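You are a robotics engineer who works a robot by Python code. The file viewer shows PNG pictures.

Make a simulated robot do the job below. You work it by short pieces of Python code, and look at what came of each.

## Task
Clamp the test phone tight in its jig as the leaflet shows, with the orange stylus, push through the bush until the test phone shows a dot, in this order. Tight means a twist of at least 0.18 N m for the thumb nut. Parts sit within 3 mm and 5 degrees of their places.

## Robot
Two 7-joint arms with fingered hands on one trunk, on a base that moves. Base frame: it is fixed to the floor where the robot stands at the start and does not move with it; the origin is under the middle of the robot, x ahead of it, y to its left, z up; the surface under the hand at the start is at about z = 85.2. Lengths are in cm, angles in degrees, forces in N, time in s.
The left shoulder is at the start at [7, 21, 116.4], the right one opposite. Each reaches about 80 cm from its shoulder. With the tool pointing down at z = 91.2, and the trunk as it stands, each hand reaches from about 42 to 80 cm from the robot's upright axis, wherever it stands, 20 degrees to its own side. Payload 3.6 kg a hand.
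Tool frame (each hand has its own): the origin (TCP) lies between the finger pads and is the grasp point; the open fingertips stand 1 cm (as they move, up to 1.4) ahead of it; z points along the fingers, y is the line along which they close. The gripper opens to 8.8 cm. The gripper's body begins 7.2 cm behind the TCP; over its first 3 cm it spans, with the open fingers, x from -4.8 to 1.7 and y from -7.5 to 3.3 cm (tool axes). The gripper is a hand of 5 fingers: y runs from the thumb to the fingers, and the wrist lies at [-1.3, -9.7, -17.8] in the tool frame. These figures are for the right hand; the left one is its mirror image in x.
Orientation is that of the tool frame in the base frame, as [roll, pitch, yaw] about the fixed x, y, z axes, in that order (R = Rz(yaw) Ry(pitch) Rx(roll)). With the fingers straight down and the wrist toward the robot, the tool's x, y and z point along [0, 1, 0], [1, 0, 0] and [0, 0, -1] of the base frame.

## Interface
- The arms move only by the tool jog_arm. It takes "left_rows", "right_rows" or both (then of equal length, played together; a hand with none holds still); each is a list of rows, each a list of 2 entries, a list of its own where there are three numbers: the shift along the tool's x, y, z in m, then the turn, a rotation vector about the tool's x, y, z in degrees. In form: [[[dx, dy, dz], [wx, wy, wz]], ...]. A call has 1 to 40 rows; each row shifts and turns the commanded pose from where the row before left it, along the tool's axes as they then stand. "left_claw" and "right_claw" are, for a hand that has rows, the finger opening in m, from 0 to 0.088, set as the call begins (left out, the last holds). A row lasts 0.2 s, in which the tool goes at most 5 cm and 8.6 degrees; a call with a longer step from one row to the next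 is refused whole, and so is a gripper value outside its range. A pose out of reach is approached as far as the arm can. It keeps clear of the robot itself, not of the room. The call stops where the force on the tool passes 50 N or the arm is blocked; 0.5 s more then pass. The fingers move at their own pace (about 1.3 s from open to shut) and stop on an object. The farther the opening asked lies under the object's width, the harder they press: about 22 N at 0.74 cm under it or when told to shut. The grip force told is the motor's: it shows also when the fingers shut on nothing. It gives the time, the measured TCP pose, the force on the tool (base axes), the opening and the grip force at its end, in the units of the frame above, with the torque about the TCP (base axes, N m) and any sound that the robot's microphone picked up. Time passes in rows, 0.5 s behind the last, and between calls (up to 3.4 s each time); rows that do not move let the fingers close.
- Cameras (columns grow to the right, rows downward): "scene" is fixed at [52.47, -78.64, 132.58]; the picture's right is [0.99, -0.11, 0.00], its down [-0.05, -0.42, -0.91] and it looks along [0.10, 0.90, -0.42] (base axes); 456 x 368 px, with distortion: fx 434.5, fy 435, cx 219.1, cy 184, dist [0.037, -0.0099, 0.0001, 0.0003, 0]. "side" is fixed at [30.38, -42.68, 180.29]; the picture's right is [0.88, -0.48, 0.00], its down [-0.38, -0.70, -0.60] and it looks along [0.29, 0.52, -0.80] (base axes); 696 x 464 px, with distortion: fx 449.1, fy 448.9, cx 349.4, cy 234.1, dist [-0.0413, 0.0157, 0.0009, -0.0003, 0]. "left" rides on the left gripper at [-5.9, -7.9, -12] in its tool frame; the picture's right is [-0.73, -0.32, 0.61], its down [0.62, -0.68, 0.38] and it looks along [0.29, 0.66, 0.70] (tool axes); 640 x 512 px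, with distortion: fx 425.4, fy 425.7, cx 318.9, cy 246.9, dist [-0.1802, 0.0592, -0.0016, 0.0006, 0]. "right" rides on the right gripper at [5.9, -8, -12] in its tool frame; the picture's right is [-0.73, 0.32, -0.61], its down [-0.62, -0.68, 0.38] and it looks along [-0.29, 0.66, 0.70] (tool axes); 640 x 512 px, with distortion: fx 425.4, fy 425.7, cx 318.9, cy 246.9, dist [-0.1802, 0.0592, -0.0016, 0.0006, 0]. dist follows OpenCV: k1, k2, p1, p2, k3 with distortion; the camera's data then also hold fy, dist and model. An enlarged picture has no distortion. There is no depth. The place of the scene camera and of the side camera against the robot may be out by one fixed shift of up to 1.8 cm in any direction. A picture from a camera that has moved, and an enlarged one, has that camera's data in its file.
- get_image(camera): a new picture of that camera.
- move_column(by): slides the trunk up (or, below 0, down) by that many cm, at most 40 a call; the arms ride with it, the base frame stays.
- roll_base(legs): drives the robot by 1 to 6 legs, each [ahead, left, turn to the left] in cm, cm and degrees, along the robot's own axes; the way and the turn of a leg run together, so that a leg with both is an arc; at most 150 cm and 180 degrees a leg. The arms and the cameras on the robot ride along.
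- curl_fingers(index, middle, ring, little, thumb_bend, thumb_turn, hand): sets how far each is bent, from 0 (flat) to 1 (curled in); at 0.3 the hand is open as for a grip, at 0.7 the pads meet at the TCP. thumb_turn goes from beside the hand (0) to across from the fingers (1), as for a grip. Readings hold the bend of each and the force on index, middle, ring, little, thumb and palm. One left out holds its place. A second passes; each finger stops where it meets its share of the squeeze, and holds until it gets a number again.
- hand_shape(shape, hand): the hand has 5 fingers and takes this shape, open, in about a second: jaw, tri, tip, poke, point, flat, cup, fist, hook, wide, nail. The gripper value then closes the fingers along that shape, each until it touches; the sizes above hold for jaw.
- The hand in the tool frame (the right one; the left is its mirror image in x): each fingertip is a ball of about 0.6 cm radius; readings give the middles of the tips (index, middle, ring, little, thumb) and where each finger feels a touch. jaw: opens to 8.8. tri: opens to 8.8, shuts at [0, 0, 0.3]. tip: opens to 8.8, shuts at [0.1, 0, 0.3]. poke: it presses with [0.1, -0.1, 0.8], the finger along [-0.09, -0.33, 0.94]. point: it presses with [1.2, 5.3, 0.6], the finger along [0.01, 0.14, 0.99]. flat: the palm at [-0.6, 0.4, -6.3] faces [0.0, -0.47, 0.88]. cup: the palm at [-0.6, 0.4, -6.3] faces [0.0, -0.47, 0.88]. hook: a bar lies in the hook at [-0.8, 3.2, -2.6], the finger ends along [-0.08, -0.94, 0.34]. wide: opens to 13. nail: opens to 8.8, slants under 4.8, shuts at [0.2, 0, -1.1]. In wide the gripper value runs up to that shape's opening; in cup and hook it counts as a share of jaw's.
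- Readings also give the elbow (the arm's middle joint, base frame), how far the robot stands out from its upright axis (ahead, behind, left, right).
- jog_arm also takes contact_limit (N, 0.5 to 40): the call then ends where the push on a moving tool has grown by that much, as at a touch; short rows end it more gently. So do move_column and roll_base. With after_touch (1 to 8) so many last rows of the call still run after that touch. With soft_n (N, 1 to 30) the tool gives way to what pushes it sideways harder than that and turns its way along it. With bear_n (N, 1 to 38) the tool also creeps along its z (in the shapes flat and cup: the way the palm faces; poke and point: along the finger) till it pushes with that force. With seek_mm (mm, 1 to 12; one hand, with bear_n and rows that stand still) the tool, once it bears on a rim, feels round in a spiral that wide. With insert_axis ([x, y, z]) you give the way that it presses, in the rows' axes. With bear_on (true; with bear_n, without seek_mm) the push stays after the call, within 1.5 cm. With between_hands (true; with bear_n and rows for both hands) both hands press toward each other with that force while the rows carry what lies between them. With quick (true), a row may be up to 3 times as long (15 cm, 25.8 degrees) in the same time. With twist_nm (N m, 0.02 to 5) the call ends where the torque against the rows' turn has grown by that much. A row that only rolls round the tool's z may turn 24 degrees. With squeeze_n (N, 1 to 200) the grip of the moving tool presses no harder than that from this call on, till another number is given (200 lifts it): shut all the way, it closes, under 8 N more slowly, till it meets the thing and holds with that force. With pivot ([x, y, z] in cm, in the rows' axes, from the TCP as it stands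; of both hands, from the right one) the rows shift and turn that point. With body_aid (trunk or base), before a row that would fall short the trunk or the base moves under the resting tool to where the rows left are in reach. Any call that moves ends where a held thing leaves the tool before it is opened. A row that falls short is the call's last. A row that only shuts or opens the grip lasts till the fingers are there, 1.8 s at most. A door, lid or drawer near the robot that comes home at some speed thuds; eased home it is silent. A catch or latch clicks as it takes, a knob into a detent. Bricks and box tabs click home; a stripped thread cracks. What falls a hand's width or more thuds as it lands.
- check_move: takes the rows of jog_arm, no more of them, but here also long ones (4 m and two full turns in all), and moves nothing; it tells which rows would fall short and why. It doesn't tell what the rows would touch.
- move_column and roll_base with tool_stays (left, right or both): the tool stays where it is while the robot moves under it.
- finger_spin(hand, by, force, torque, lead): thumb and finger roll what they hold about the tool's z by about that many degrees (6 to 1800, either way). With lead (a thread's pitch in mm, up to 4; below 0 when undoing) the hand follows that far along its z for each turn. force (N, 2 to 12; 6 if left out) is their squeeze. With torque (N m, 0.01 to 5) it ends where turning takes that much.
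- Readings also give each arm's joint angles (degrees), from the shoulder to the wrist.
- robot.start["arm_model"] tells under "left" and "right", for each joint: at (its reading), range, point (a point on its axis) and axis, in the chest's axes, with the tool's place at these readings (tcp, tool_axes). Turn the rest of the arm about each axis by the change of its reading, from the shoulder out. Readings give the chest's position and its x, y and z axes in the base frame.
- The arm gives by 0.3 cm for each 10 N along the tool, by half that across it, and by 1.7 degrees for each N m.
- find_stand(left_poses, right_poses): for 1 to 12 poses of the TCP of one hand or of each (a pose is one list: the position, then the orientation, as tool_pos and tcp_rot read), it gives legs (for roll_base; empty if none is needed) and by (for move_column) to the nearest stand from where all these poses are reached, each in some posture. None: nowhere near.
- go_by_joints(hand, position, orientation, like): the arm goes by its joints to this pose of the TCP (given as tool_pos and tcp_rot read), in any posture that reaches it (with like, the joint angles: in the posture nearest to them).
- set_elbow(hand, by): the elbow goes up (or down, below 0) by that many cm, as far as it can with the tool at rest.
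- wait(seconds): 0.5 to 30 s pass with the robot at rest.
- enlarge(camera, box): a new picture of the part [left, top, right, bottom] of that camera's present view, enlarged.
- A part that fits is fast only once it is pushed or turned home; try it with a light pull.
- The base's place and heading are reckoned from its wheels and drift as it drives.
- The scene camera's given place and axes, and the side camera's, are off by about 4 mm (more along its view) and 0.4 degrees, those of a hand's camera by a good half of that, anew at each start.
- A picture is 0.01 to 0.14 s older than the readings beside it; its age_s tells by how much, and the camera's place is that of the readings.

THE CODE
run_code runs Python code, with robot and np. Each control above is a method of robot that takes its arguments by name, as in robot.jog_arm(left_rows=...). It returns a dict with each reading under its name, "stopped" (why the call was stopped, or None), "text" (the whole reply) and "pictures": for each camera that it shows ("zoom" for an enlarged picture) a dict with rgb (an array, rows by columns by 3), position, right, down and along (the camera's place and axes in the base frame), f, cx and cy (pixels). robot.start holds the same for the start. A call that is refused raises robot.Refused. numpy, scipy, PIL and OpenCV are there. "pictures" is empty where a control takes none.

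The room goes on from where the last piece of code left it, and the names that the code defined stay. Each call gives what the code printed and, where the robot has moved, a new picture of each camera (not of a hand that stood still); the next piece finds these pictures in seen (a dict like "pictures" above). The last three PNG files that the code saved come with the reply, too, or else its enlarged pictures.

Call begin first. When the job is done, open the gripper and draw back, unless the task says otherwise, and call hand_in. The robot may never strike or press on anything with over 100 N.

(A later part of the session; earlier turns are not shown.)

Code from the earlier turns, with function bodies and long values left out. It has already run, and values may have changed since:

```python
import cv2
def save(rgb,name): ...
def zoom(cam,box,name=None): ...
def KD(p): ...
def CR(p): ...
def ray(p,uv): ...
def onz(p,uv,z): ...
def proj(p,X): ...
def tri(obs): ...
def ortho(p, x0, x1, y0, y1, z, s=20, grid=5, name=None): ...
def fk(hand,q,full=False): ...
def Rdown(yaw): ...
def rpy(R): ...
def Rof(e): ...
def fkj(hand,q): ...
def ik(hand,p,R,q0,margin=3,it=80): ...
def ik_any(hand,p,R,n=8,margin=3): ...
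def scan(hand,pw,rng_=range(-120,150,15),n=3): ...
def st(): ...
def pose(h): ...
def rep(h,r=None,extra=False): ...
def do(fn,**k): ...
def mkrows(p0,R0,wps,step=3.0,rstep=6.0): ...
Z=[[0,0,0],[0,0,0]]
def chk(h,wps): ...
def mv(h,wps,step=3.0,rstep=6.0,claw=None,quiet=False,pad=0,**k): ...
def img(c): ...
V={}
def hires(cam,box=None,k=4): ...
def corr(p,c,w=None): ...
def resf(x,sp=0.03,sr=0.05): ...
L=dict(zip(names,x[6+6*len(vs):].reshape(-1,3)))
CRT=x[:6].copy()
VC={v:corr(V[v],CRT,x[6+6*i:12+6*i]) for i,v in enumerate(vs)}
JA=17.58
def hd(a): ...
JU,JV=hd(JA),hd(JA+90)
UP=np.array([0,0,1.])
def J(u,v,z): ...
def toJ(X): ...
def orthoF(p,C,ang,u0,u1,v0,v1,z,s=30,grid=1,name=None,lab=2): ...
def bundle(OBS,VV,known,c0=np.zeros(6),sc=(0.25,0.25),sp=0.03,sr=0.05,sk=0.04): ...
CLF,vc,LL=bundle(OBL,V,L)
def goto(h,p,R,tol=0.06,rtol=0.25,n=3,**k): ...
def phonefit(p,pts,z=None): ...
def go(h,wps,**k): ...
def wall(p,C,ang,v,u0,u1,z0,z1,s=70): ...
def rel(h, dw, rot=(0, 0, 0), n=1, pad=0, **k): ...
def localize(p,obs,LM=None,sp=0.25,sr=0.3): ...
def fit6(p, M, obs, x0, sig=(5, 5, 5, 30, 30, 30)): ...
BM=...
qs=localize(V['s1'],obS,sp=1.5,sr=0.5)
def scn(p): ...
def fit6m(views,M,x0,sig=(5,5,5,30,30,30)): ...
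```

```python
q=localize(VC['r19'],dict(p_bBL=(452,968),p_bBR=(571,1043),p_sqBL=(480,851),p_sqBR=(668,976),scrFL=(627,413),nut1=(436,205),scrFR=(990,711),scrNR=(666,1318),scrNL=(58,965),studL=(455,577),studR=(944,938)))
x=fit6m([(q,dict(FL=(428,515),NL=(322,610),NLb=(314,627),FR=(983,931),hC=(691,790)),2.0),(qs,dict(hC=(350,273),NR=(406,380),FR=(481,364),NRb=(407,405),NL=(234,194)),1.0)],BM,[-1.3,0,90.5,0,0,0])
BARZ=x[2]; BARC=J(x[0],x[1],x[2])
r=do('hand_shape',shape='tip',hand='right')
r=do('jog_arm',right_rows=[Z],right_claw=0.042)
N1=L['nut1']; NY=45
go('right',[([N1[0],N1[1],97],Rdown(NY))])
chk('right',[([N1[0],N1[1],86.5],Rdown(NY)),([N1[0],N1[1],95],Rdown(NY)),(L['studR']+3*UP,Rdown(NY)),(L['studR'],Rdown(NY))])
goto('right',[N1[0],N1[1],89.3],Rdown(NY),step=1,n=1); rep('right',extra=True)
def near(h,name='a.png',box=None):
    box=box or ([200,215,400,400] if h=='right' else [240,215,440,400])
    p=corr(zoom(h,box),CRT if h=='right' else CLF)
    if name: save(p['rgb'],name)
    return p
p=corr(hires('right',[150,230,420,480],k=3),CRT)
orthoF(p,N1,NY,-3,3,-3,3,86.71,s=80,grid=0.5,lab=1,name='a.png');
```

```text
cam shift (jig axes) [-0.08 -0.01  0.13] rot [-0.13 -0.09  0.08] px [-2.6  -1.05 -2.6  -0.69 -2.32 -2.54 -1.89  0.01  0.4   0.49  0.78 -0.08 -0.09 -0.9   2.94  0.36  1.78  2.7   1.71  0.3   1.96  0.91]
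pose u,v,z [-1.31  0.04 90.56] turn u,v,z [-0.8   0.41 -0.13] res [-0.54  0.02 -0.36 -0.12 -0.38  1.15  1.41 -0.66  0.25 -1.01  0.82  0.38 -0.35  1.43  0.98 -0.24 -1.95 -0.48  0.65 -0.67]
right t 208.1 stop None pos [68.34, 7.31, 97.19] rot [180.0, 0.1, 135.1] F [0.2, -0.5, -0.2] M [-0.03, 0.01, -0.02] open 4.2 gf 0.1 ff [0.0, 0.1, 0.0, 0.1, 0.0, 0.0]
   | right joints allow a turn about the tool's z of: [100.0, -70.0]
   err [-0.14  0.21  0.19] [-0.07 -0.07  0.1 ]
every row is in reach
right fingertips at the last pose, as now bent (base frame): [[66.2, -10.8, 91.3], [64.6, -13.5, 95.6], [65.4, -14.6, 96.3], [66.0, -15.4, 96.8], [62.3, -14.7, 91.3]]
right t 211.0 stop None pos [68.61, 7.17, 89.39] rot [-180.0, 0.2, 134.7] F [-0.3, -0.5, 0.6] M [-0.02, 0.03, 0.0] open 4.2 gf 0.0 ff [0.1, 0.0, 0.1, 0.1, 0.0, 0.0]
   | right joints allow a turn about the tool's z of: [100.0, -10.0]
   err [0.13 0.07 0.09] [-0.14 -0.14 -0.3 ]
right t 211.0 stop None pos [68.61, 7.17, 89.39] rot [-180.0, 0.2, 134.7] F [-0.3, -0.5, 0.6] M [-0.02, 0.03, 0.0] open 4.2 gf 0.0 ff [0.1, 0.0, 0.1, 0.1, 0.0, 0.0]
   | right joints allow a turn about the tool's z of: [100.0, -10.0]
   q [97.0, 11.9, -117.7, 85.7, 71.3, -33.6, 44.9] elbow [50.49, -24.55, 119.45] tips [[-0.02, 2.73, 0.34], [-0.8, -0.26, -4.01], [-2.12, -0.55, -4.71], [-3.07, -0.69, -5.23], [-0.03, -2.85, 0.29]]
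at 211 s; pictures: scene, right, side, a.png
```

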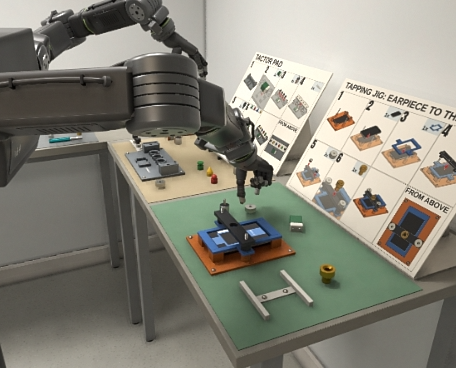

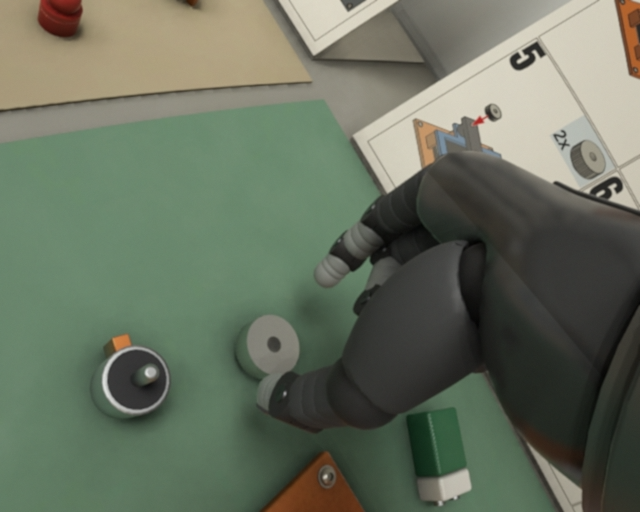

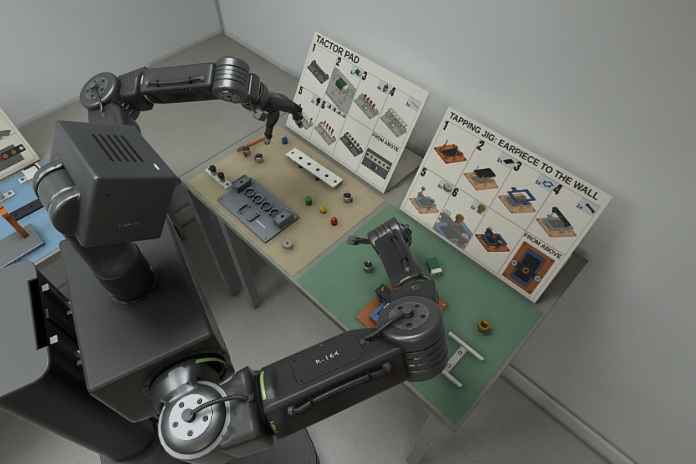

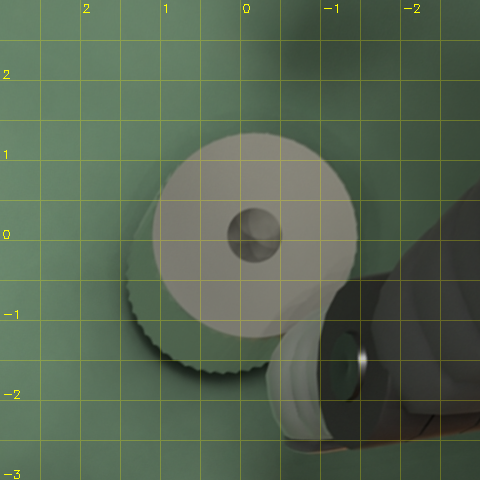

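```python
g=N1+0.08*hd(NY)-0.18*hd(NY+90)
goto('right',[g[0],g[1],86.5],Rdown(NY),step=0.4,contact_limit=3,n=2)
def toolview(h,zt,name='a.png',s=80,half=3):
    # picture flattened on the plane z_tool=zt; up = tool y, left = tool x (right hand seen from above)
    p=corr(zoom(h,[220,230,400,410] if h=='right' else [240,230,420,410]),CRT if h=='right' else CLF)
    P,R=pose(h); q=dict(p); q['position']=R.T@(p['position']-P)
    F=np.array([[0,1,0],[1,0,0],[0,0,-1.]])
    q['position']=F@q['position']
    for k in ('right','down','along'): q[k]=F@R.T@p[k]
    orthoF(q,[0,0],0,-half,half,-half,half,-zt,s=s,grid=0.5,lab=1,name=name); return q
toolview('right',pose('right')[0][2]-86.71); zoom('scene',[215,170,290,230],'b.png');
```

```text
right t 214.3 stop None pos [68.51, 7.18, 86.61] rot [179.8, -0.1, 135.1] F [-0.3, 0.2, -0.4] M [0.02, -0.02, 0.01] open 4.2 gf 0.1 ff [0.1, 0.0, 0.0, 0.1, 0.1, 0.0]
   | right joints allow a turn about the tool's z of: [100.0, -10.0]
   err [-0.16  0.15  0.11] [ 0.21 -0.07  0.1 ]
at 214 s; pictures: scene, right, side, a.png, b.png
```

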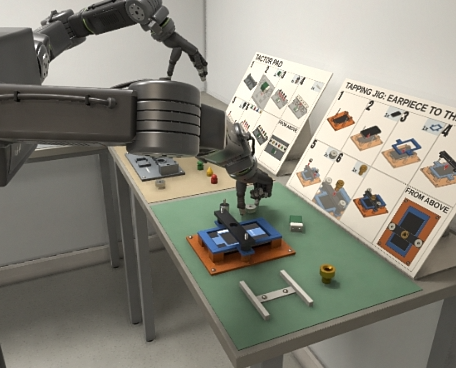

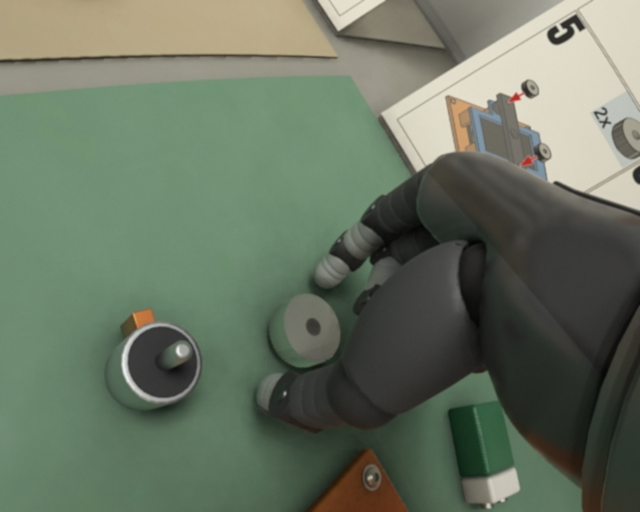

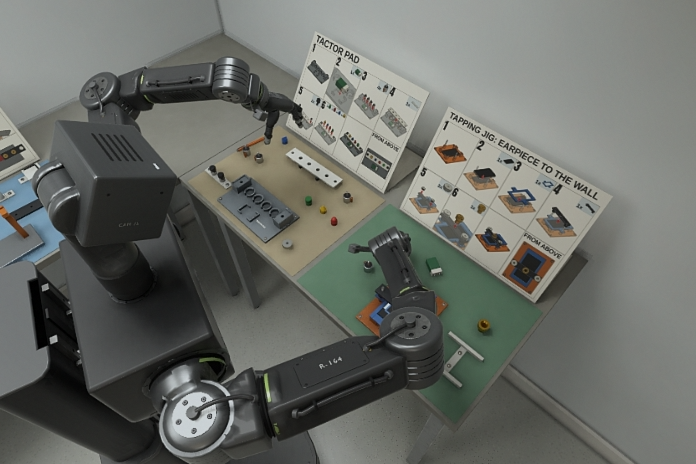

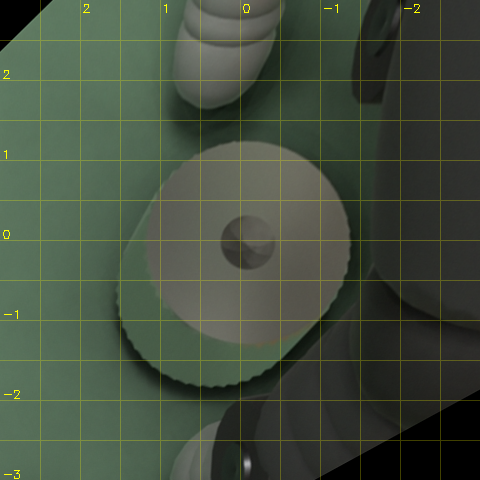

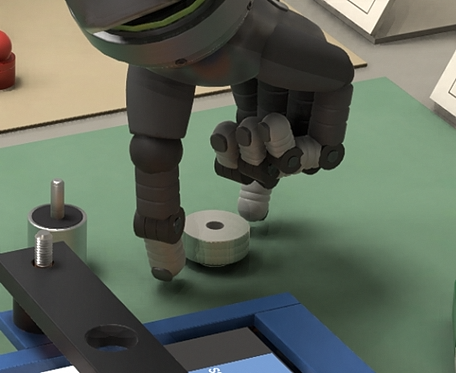

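```python
rel('right',-0.1*hd(NY+90)-0.1*UP,pad=1)
r=do('jog_arm',right_rows=[Z],right_claw=0.012,squeeze_n=9); rep('right',extra=True)
r=do('jog_arm',right_rows=[Z]*2); print(r.get('right_touch')); GP=pose('right')[0]
rel('right',2*UP,n=5,pad=2); print(st().get('right_touch'))
toolview('right',GP[2]-86.71); zoom('scene',[215,170,290,230],'b.png');
```

```text
right t 214.9 stop None pos [68.74, 7.02, 86.46] rot [179.8, -0.1, 135.1] F [-0.4, 0.0, 0.9] M [-0.01, 0.01, 0.01] open 4.2 gf 0.2 ff [0.1, 0.0, 0.0, 0.0, 0.0, 0.0]
   | right joints allow a turn about the tool's z of: [100.0, -10.0]
right t 216.4 stop None pos [68.74, 7.03, 86.45] rot [179.8, -0.1, 135.1] F [0.4, -0.4, -0.5] M [0.02, 0.02, -0.02] open 2.19 gf 9.2 ff [8.2, 0.0, 0.0, 0.0, 8.2, 0.0]
   | right joints allow a turn about the tool's z of: [100.0, -10.0]
   q [90.9, 12.4, -115.1, 83.1, 67.0, -33.6, 43.2] elbow [50.64, -24.96, 116.3] tips [[-0.06, 1.5, 0.36], [-0.73, -0.33, -4.41], [-2.11, -0.56, -5.15], [-2.97, -0.67, -5.62], [0.03, -1.77, 0.18]]
[[0.12, 1.24, 0.33], None, None, None, [-0.01, -1.32, 0.23]]
right t 218.6 stop None pos [68.61, 6.95, 88.4] rot [-179.8, -0.5, 135.0] F [0.6, 0.3, 0.3] M [-0.01, 0.03, 0.0] open 2.19 gf 8.6 ff [8.1, 0.0, 0.1, 0.0, 8.1, 0.0]
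   | right joints allow a turn about the tool's z of: [100.0, -10.0]
[[0.04, 1.2, 0.28], None, None, None, [-0.1, -1.42, 0.22]]
at 219 s; pictures: scene, right, side, a.png, b.png
```

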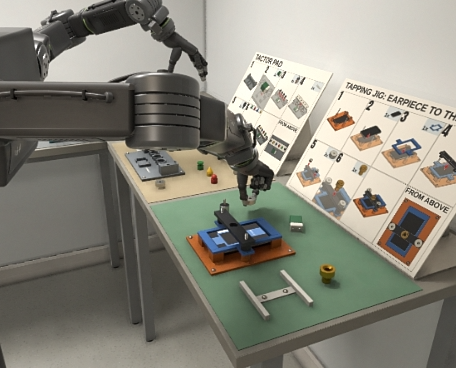

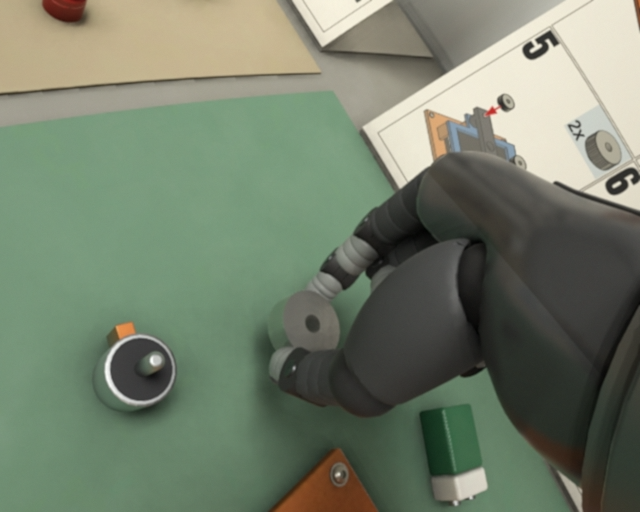

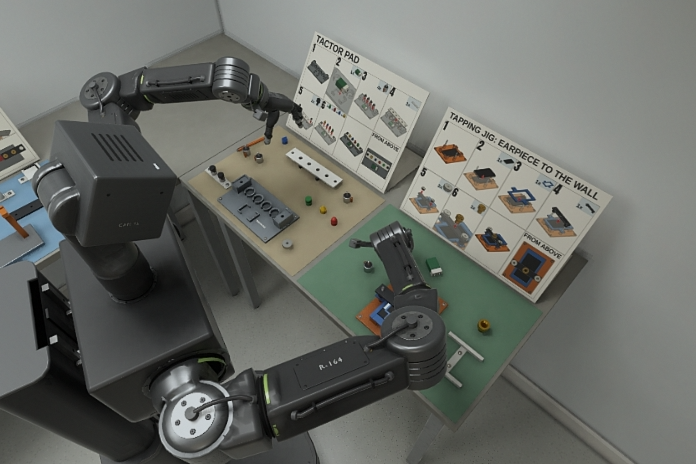

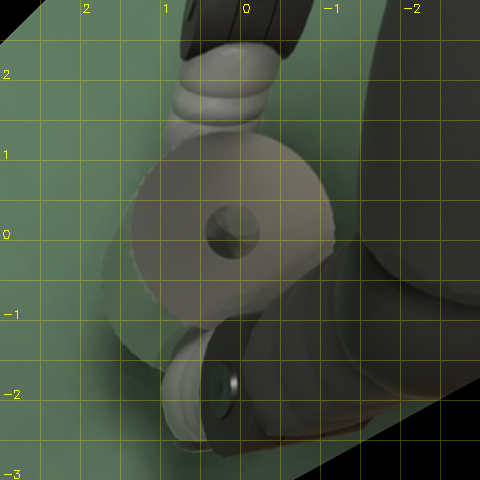

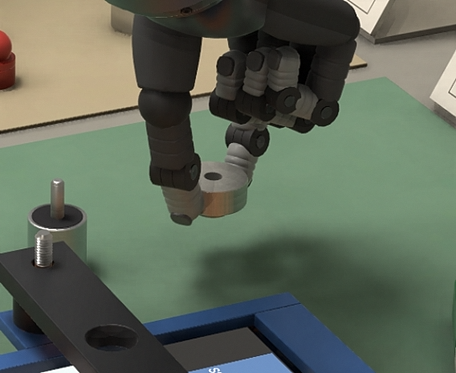

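```python
p,R=pose('right'); SR=L['studR']; SL=L['studL']
go('right',[([p[0],p[1],96],Rdown(NY)),([SR[0],SR[1],96],Rdown(NY))],step=2)
goto('right',[SR[0],SR[1],93.6]-0.1*hd(NY)-0.08*hd(NY+90),Rdown(NY),step=0.6,n=1); rep('right',extra=True)
V['r20']=hires('right',[20,100,440,512],k=3); VC['r20']=corr(V['r20'],CRT); save(V['r20']['rgb'],'a.png')
def sz(box=[222,205,272,255],name='b.png'):
    p=scn(zoom('scene',box)); 
    if name: save(p['rgb'],name)
    return p
ps=sz([212,200,288,261])
```

```text
right t 222.0 stop None pos [64.16, -12.55, 96.07] rot [179.9, 0.2, 135.0] F [0.2, 0.1, 0.0] M [-0.02, -0.02, -0.02] open 2.19 gf 8.3 ff [8.2, 0.0, 0.0, 0.1, 8.1, 0.0]
   | right joints allow a turn about the tool's z of: [140.0, -90.0]
   err [-0.09  0.01  0.07] [-0.07 -0.21  0.  ]
right t 224.6 stop None pos [64.2, -12.54, 93.55] rot [180.0, -0.4, 135.0] F [0.5, 0.1, -0.8] M [0.0, -0.02, 0.0] open 2.2 gf 8.7 ff [8.2, 0.1, 0.1, 0.0, 8.2, 0.1]
   | right joints allow a turn about the tool's z of: [140.0, -100.0]
   err [-0.04  0.15 -0.05] [ 0.28  0.28 -0.  ]
right t 224.6 stop None pos [64.2, -12.54, 93.55] rot [180.0, -0.4, 135.0] F [0.5, 0.1, -0.8] M [0.0, -0.02, 0.0] open 2.2 gf 8.7 ff [8.2, 0.1, 0.1, 0.0, 8.2, 0.1]
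   | right joints allow a turn about the tool's z of: [140.0, -100.0]
   q [104.0, 50.4, -116.8, 111.9, 78.5, -36.5, 22.9] elbow [40.9, -42.87, 120.2] tips [[-0.06, 1.5, 0.36], [-0.71, -0.16, -4.9], [-2.09, -0.47, -5.55], [-3.01, -0.54, -5.9], [0.23, -1.79, 0.16]]
at 225 s; pictures: scene, right, side, a.png, b.png
```

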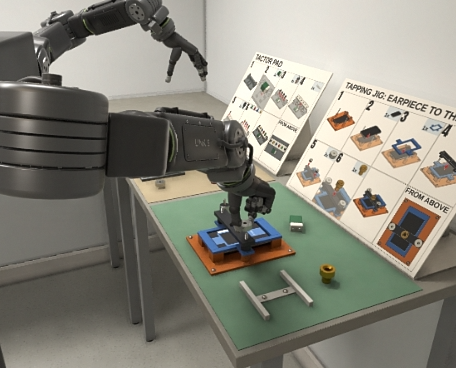

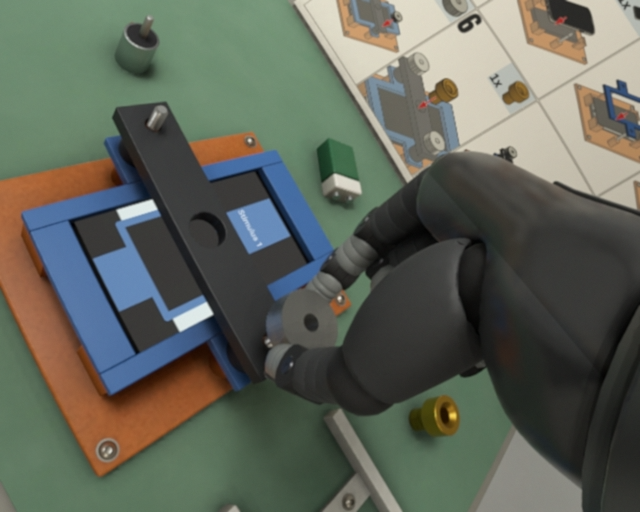

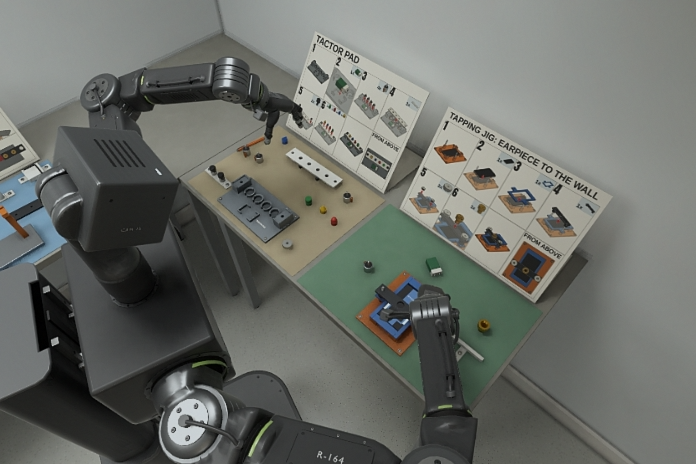

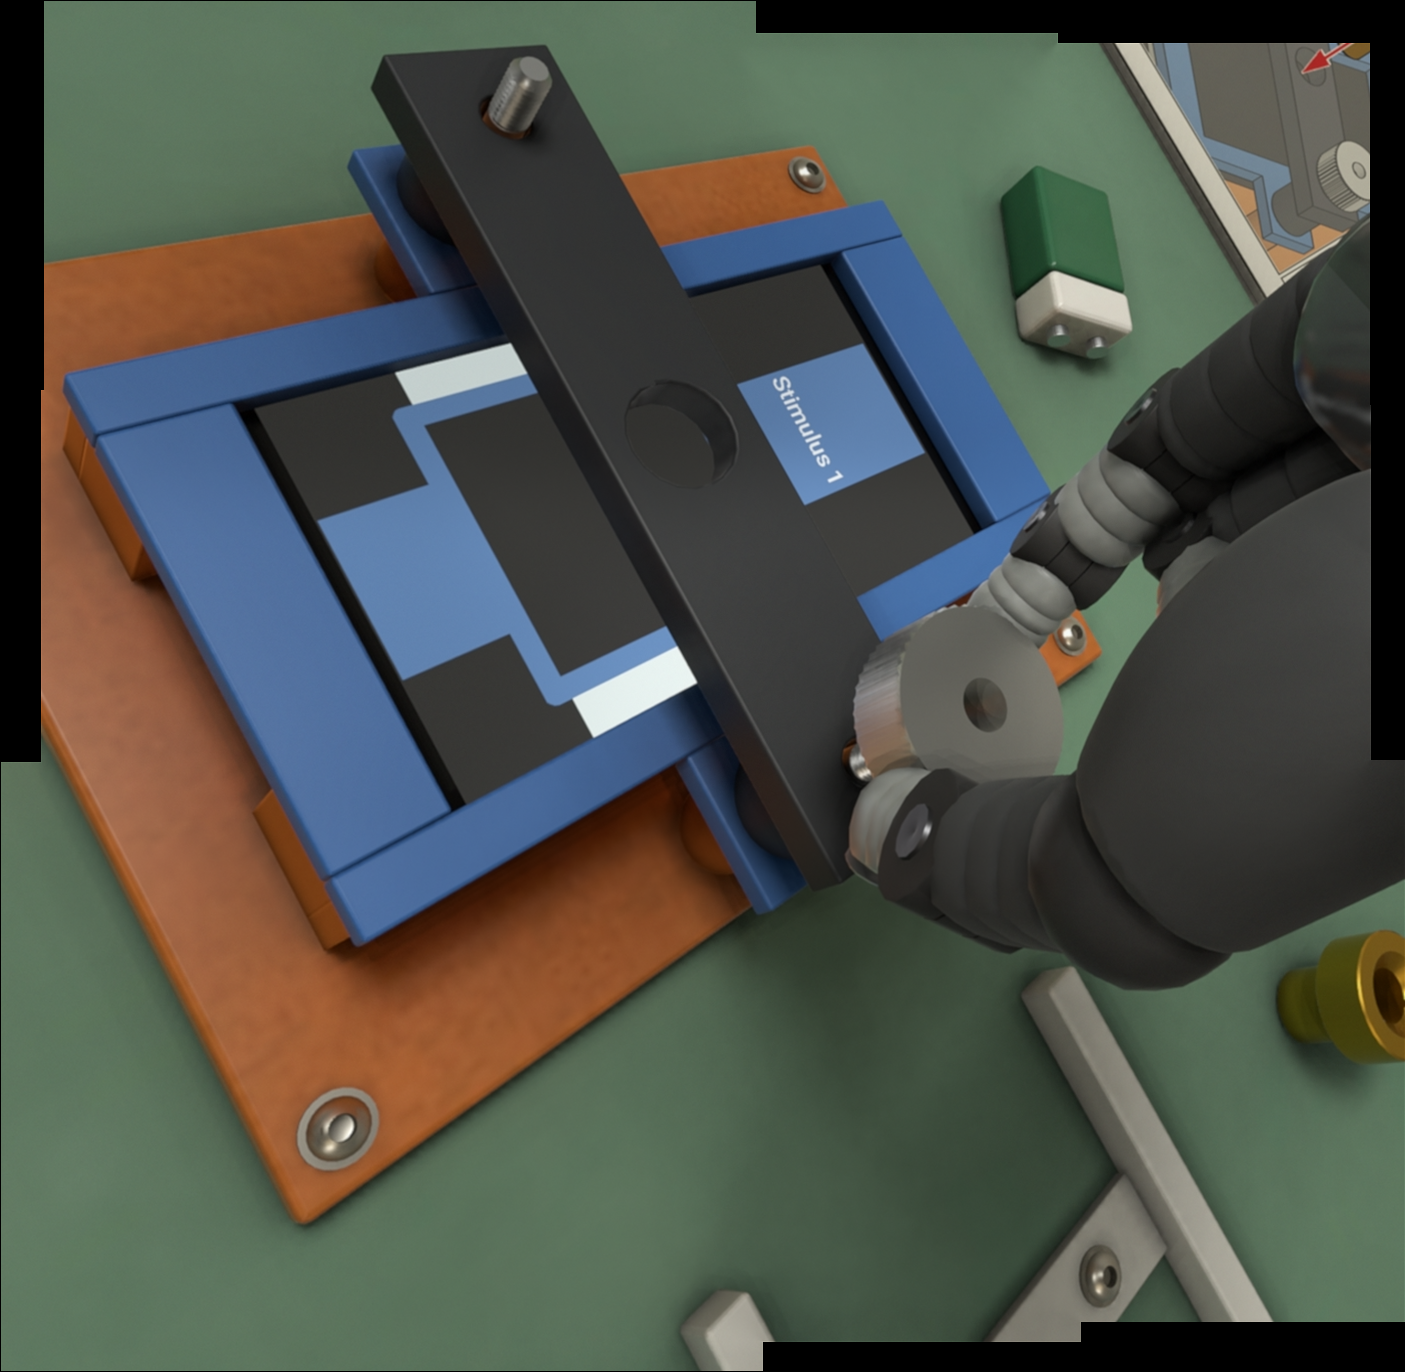

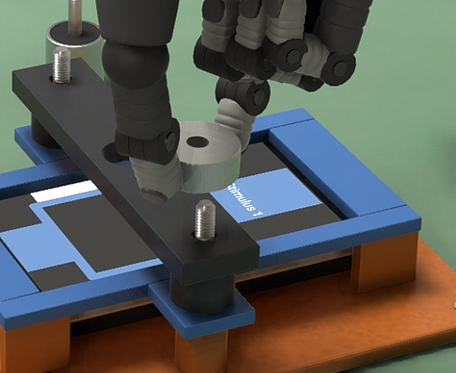

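```python
q=localize(VC['r20'],dict(p_bBL=(318,521),p_bBR=(402,680),p_sqBL=(425,426),p_sqBR=(561,674),scrFL=(807,174),scrFR=(1071,635),scrNR=(338,1129),studL=(534,69),standF=(1100,1276),p_wBR=(594,737)))
X,res=tri([(q,(985,704)),(ps,(198,143))]); print(toJ(X),res,'stud in scene',proj(ps,SR))
def circ(p,C,ax,rads,name,scale=1,crop=None):
    im=np.ascontiguousarray(p['rgb']).copy(); ax=np.array(ax,float); ax/=np.linalg.norm(ax); a=np.cross(ax,[1,0,0]); a/=np.linalg.norm(a); b=np.cross(ax,a)
    im=cv2.resize(im,None,fx=scale,fy=scale,interpolation=cv2.INTER_CUBIC)
    t=np.linspace(0,2*np.pi,60)[:,None]
    for r_,dz in rads:
        uv=(proj(p,C+ax*dz+r_*(np.cos(t)*a+np.sin(t)*b))+0.5)*scale-0.5
        for u in uv: cv2.circle(im,(int(round(u[0])),int(round(u[1]))),1,(255,0,0),-1)
    if crop:
        c=proj(p,C)[0]*scale; im=im[max(0,int(c[1]-crop)):int(c[1]+crop),max(0,int(c[0]-crop)):int(c[0]+crop)]
    if name: save(im,name)
    return im
circ(q,X,UP,[(1.28,0),(0.34,0),(1.28,-1.0)],'a.png',2,320); circ(ps,X,UP,[(1.28,0),(0.34,0),(1.28,-1.0)],'b.png',3,250);
```

```text
cam shift (jig axes) [-0.08  0.07 -0.1 ] rot [-0.1   0.07  0.09] px [-1.21 -0.09 -0.35 -1.14 -1.11 -2.06 -2.86 -0.75  1.11  0.71 -0.38 -0.1   2.72  0.53  1.39  1.3   0.62 -0.17 -0.05  1.88]
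[-1.58 -5.29 93.8 ] [0.01 0.01] stud in scene [[205.23 203.28]]
at 225 s; pictures: a.png, b.png
```

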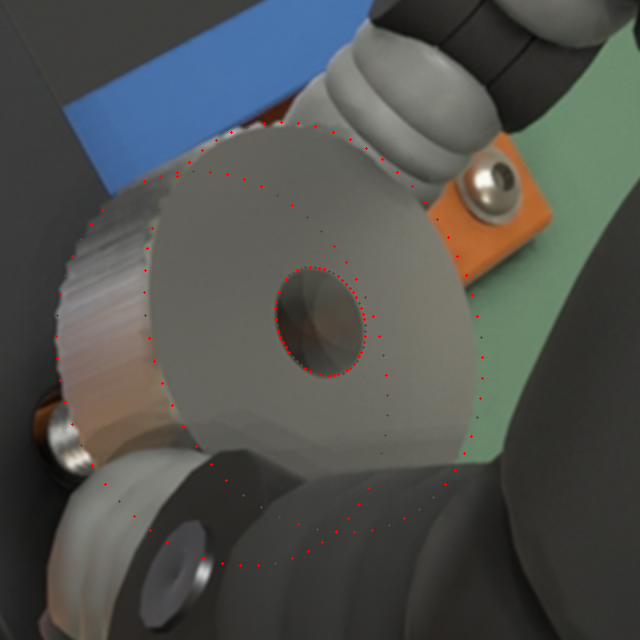

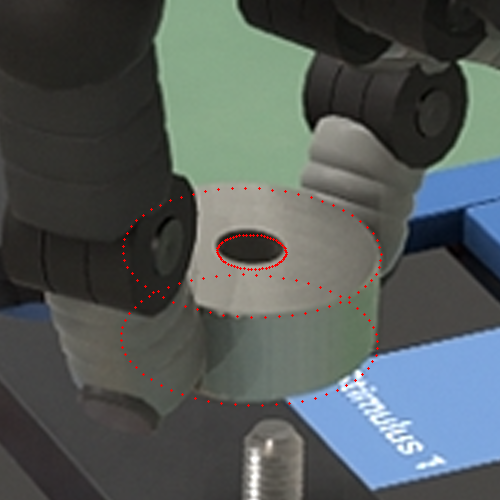

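```python
rel('right',0.25*JU-0.1*JV-0.35*UP,n=3,pad=1,contact_limit=2.5)
V['r21']=hires('right',[20,100,440,512],k=3); VC['r21']=corr(V['r21'],CRT); save(V['r21']['rgb'],'a.png')
ps=sz([212,200,288,261])
```

```text
right t 225.8 stop None pos [64.51, -12.58, 93.23] rot [180.0, -0.4, 135.0] F [0.2, 0.0, 0.3] M [0.02, 0.01, -0.01] open 2.21 gf 8.9 ff [8.3, 0.1, 0.0, 0.1, 8.1, 0.1]
   | right joints allow a turn about the tool's z of: [140.0, -90.0]
at 226 s; pictures: scene, right, side, a.png, b.png
```

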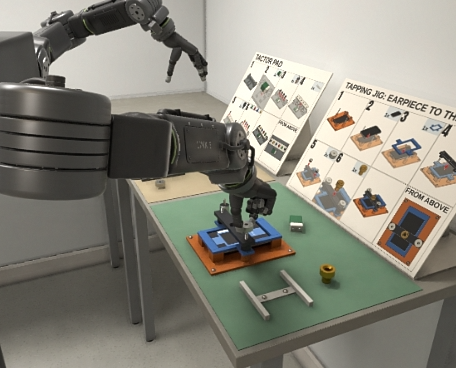

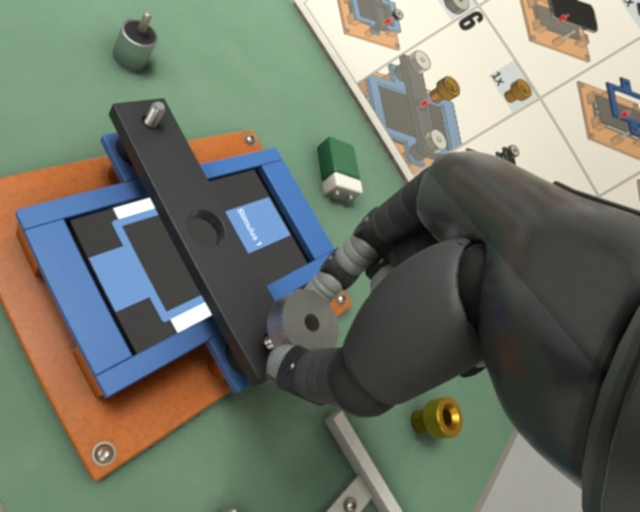

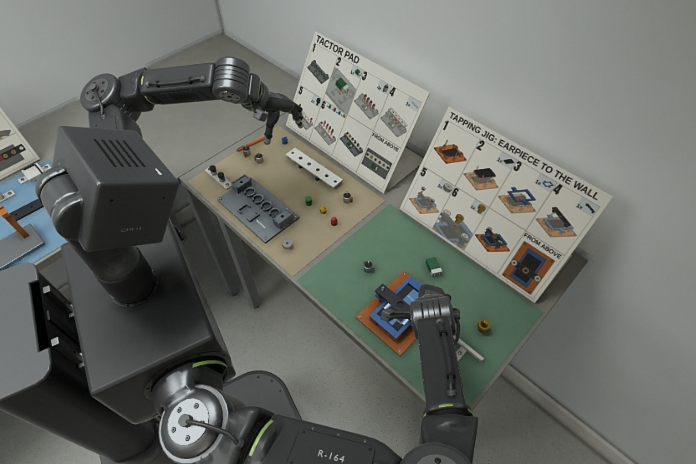

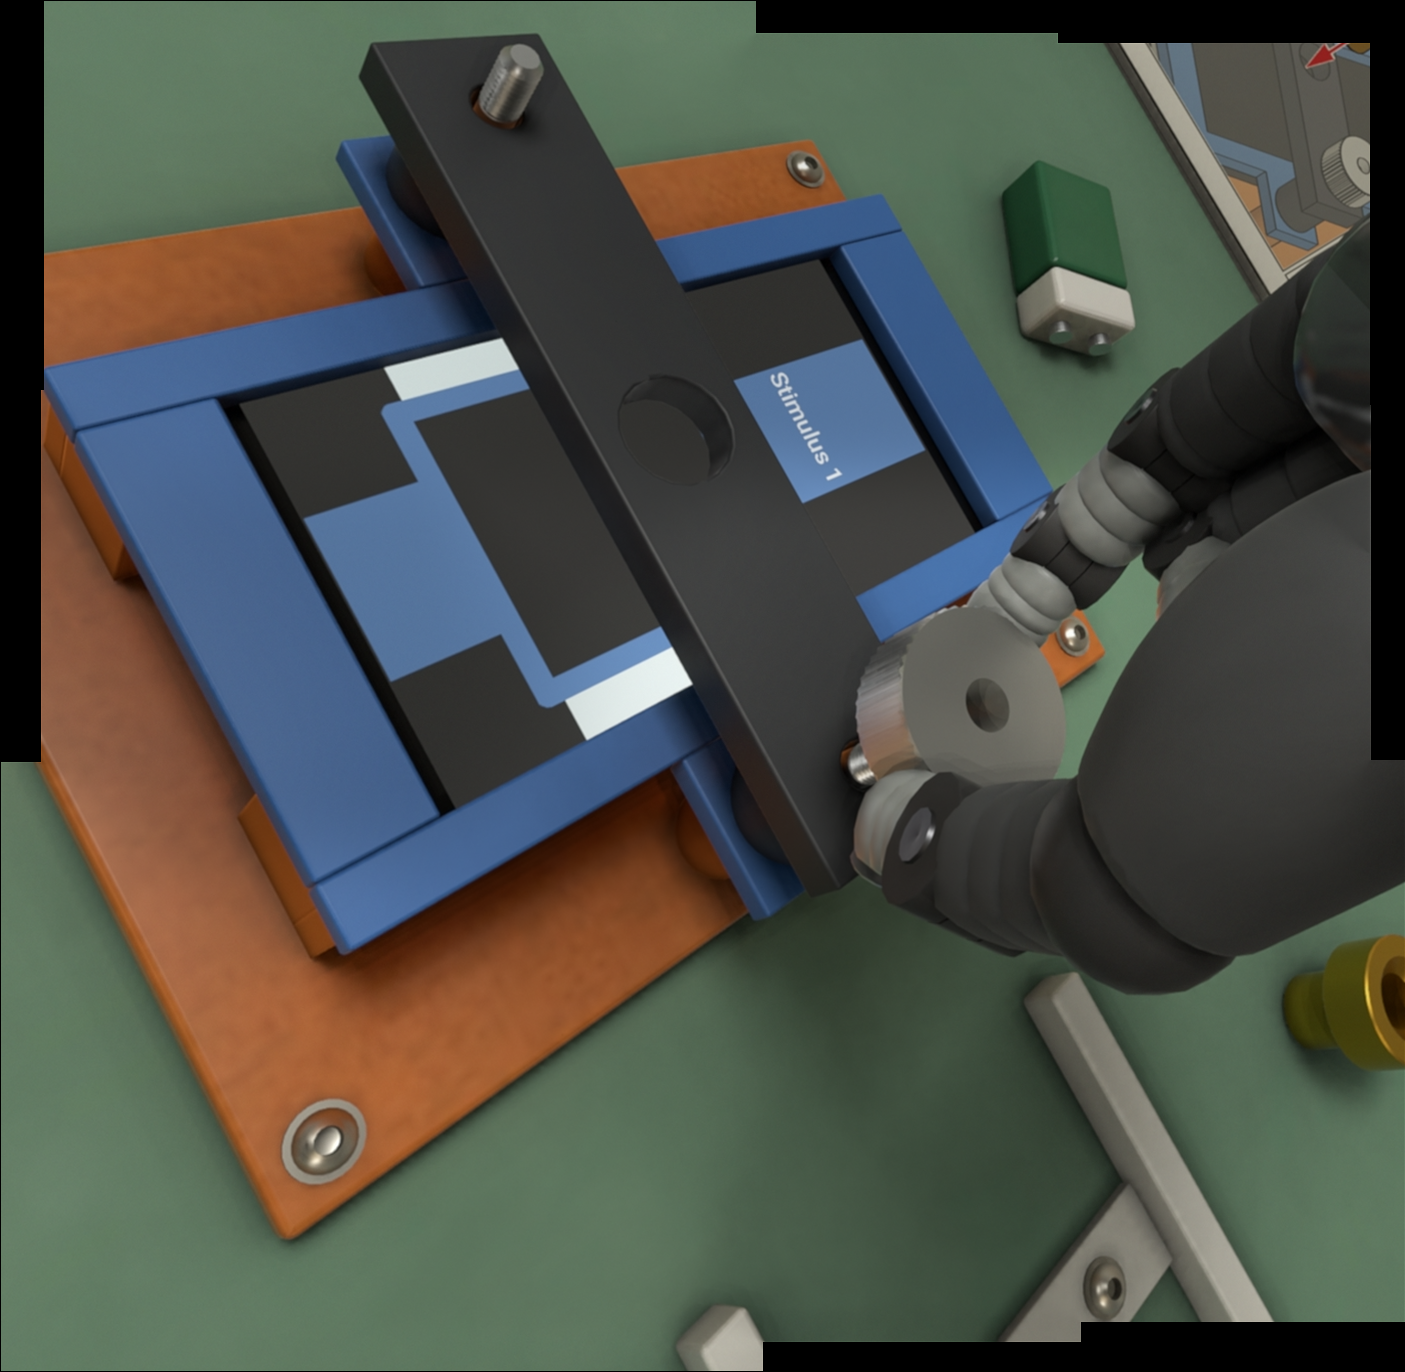

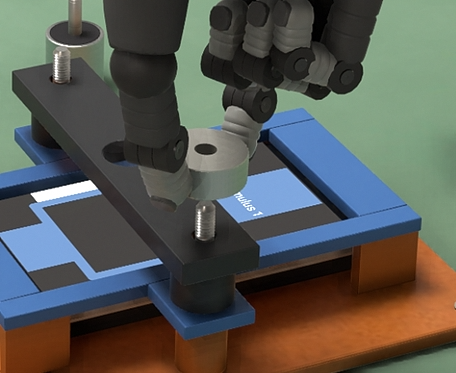

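```python
q=localize(VC['r21'],dict(p_bBL=(304,519),p_bBR=(391,682),p_sqBL=(414,422),p_sqBR=(553,676),scrFL=(806,169),scrFR=(1073,636),scrNR=(324,1141),studL=(525,57),standF=(1104,1287),p_wBR=(587,740)))
X,res=tri([(q,(987,705)),(ps,(206,150))]); print(toJ(X),res)
d=SR-X; d[2]=0; print(d)
if np.linalg.norm(d)<0.2:
    rel('right',d*0.8-1.0*UP,n=10,contact_limit=2); rep('right',extra=True)
ps=sz([212,200,288,261]); near('right');
```

```text
cam shift (jig axes) [-0.04 -0.06 -0.04] rot [-0.08 -0.03  0.11] px [-0.88  0.17 -1.24 -1.43 -0.48 -1.63 -2.58 -1.33  0.69 -0.01  0.02 -0.8   2.87  0.95  1.39  1.77  0.16  0.36 -0.03  1.65]
[-1.32 -5.31 93.51] [0.01 0.01]
[ 0.02 -0.07  0.  ]
right t 228.1 stop None pos [64.41, -12.59, 92.12] rot [180.0, -0.4, 135.1] F [0.2, 1.7, -0.3] M [-0.01, 0.02, -0.01] open 1.87 gf 9.0 ff [8.4, 0.0, 0.0, 0.1, 7.6, 0.1]
   | right joints allow a turn about the tool's z of: [140.0, -100.0]
right t 228.1 stop None pos [64.41, -12.59, 92.12] rot [180.0, -0.4, 135.1] F [0.2, 1.7, -0.3] M [-0.01, 0.02, -0.01] open 1.87 gf 9.0 ff [8.4, 0.0, 0.0, 0.1, 7.6, 0.1]
   | right joints allow a turn about the tool's z of: [140.0, -100.0]
   q [102.1, 49.9, -117.0, 110.7, 77.1, -35.2, 23.0] elbow [41.5, -42.59, 119.56] tips [[0.15, 1.5, 0.45], [-0.71, -0.16, -4.9], [-2.09, -0.47, -5.55], [-3.01, -0.54, -5.9], [0.03, -1.77, 0.24]]
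at 228 s; pictures: scene, right, side, b.png, a.png
```

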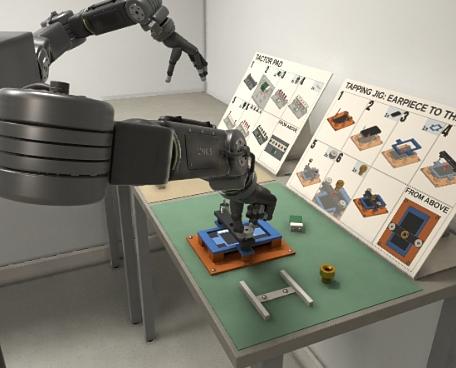

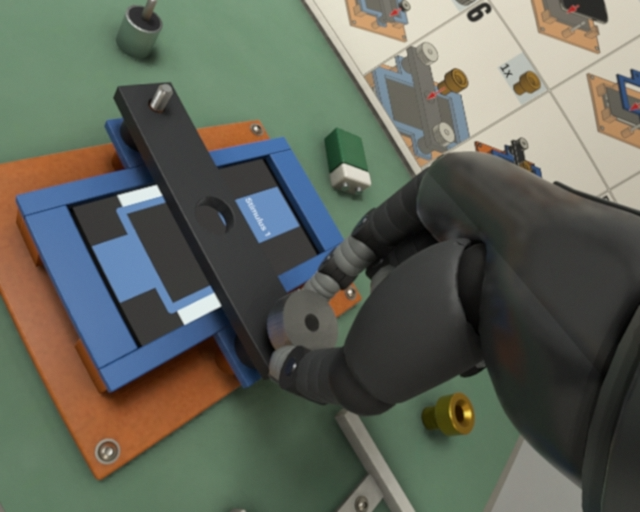

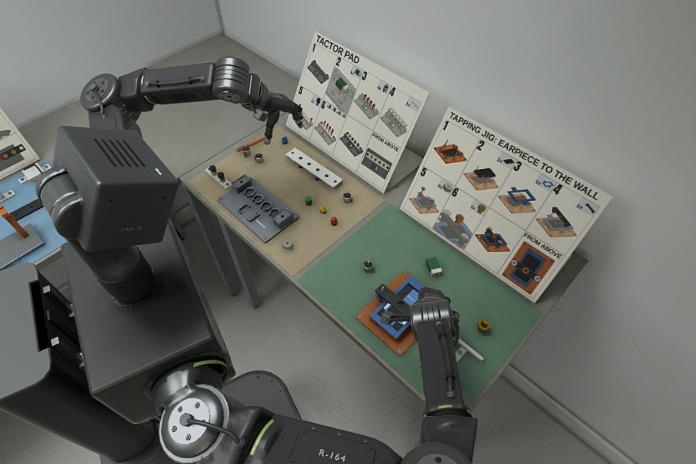

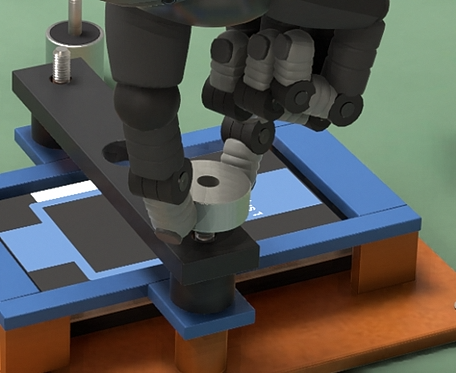

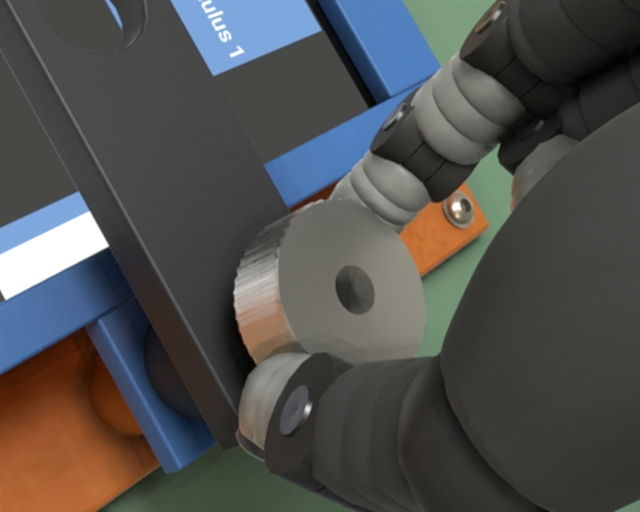

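```python
rel('right',np.array([0,0.05,-0.5]),n=7,contact_limit=2.5); rep('right',extra=True); print(st().get('right_touch'))
ps=sz([212,200,288,261]); near('right');
```

```text
right t 229.7 stop stopped in row 5 (right hand): the force on the tool changed by as much as was asked; the commanded pose now lies on the row's line, as far along as the tool got pos [64.55, -12.68, 92.01] rot [179.9, -0.5, 135.1] F [-1.9, 1.3, 0.2] M [0.03, 0.02, 0.03] open 2.11 gf 8.9 ff [8.4, 0.0, 0.1, 0.0, 8.8, 0.0]
   | right joints allow a turn about the tool's z of: [140.0, -100.0]
   | stopped in row 5 (right hand): the force on the tool changed by as much as was asked; the commanded pose now lies on the row's line, as far along as the tool got
right t 229.7 stop stopped in row 5 (right hand): the force on the tool changed by as much as was asked; the commanded pose now lies on the row's line, as far along as the tool got pos [64.55, -12.68, 92.01] rot [179.9, -0.5, 135.1] F [-1.9, 1.3, 0.2] M [0.03, 0.02, 0.03] open 2.11 gf 8.9 ff [8.4, 0.0, 0.1, 0.0, 8.8, 0.0]
   | right joints allow a turn about the tool's z of: [140.0, -100.0]
   | stopped in row 5 (right hand): the force on the tool changed by as much as was asked; the commanded pose now lies on the row's line, as far along as the tool got
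   q [101.8, 49.7, -116.9, 110.4, 77.0, -35.0, 22.9] elbow [41.64, -42.51, 119.33] tips [[0.04, 1.4, 0.29], [-0.71, -0.16, -4.9], [-2.09, -0.47, -5.55], [-3.01, -0.54, -5.9], [0.11, -1.78, 0.21]]
[[0.12, 1.13, 0.3], None, None, None, [0.09, -1.38, 0.13]]
at 230 s; pictures: scene, side, b.png, a.png
```

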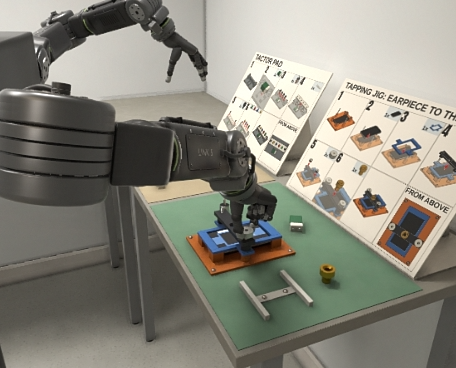

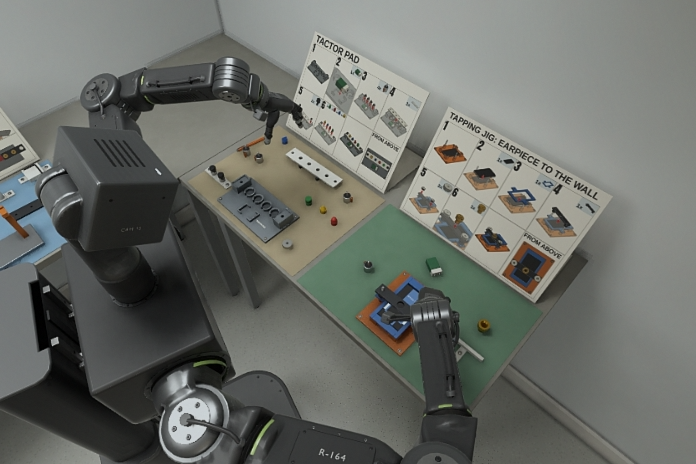

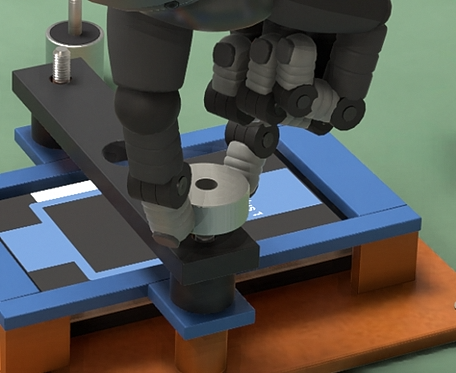

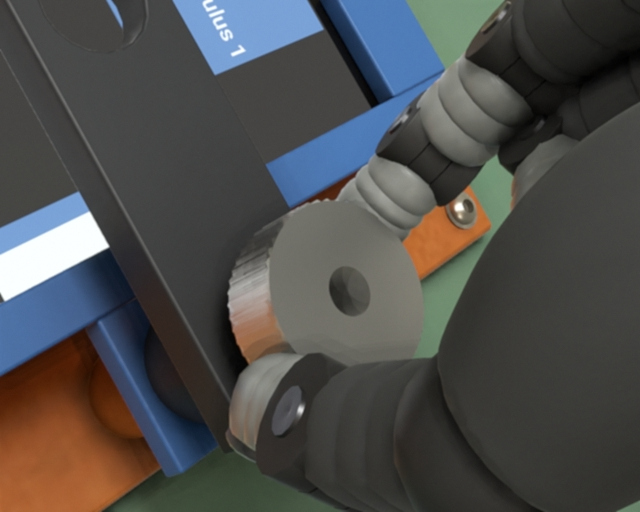

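```python
rel('right',0.12*hd(135),pad=2); print(st().get('right_mean force'))
def nutz(ps,uv,S):
    o,d=ray(ps,uv); t=((S-o)[:2]@d[:2])/(d[:2]@d[:2]); X=o+t*d; return X-[S[0],S[1],0]
print(nutz(ps,(206,184),SR))
r=do('finger_spin',hand='right',by=720,lead=1.0,torque=0.08,force=6); rep('right',extra=True)
print({k:v for k,v in r.items() if not k.startswith('left') and k not in ('text','pictures')})
ps=sz([212,200,288,261]); near('right');
```

```text
right t 230.3 stop None pos [64.55, -12.64, 91.98] rot [179.9, -0.5, 135.1] F [-0.7, 0.9, 1.0] M [0.02, -0.04, -0.04] open 2.16 gf 9.2 ff [8.4, 0.1, 0.0, 0.0, 8.5, 0.1]
   | right joints allow a turn about the tool's z of: [140.0, -100.0]
[-1.25, 0.56, 0.17]
[ 0.01 -0.   92.39]
right t 268.3 stop None pos [64.47, -12.62, 91.83] rot [180.0, -0.4, 135.1] F [-0.2, -0.2, 0.1] M [0.01, -0.01, -0.01] open 2.92 gf 0.0 ff [0.0, 0.1, 0.0, 0.0, 0.0, 0.0]
   | fingers rolled: 722.0
   | strokes: 19
   q [101.5, 49.7, -116.9, 110.5, 76.5, -35.0, 23.3] elbow [41.82, -42.49, 119.23] tips [[0.54, 1.91, 0.27], [-0.67, -0.16, -4.37], [-2.08, -0.51, -5.02], [-3.12, -0.61, -5.49], [-0.33, -2.19, 0.3]]
{'stopped': None, 'time': 268.3, 'right_tool_pos': [64.47, -12.62, 91.83], 'right_tcp_rot': [180.0, -0.4, 135.1], 'right_contact_force': [-0.2, -0.2, 0.1], 'right_moment': [0.01, -0.01, -0.01], 'right_opening': 2.92, 'right_gripper_force': 0.0, 'right_shape': 'tip', 'right_bend': [0.58, 0.96, 0.98, 0.98, 0.57, 1.0], 'right_finger forces': [0.0, 0.1, 0.0, 0.0, 0.0, 0.0], 'right_fingertips': [[0.54, 1.91, 0.27], [-0.67, -0.16, -4.37], [-2.08, -0.51, -5.02], [-3.12, -0.61, -5.49], [-0.33, -2.19, 0.3]], 'right_joint angles': [101.5, 49.7, -116.9, 110.5, 76.5, -35.0, 23.3], 'right_elbow': [41.82, -42.49, 119.23], 'trunk travel left (down, up)': [-69.9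, 24.1], 'robot x, y, heading': [13.04, 0.11, -0.0], 'stands out': [56.6, 26.7, 58.4, 50.1], 'chest position': [13.22, 0.14, 116.3], 'chest axes': [[1.0, 0.0036, -0.0023], [-0.0036, 1.0, -0.0006], [0.0023, 0.0006, 1.0]], 'fingers rolled': 722.0, 'strokes': 19}
at 268 s; pictures: scene, right, side, b.png, a.png
```

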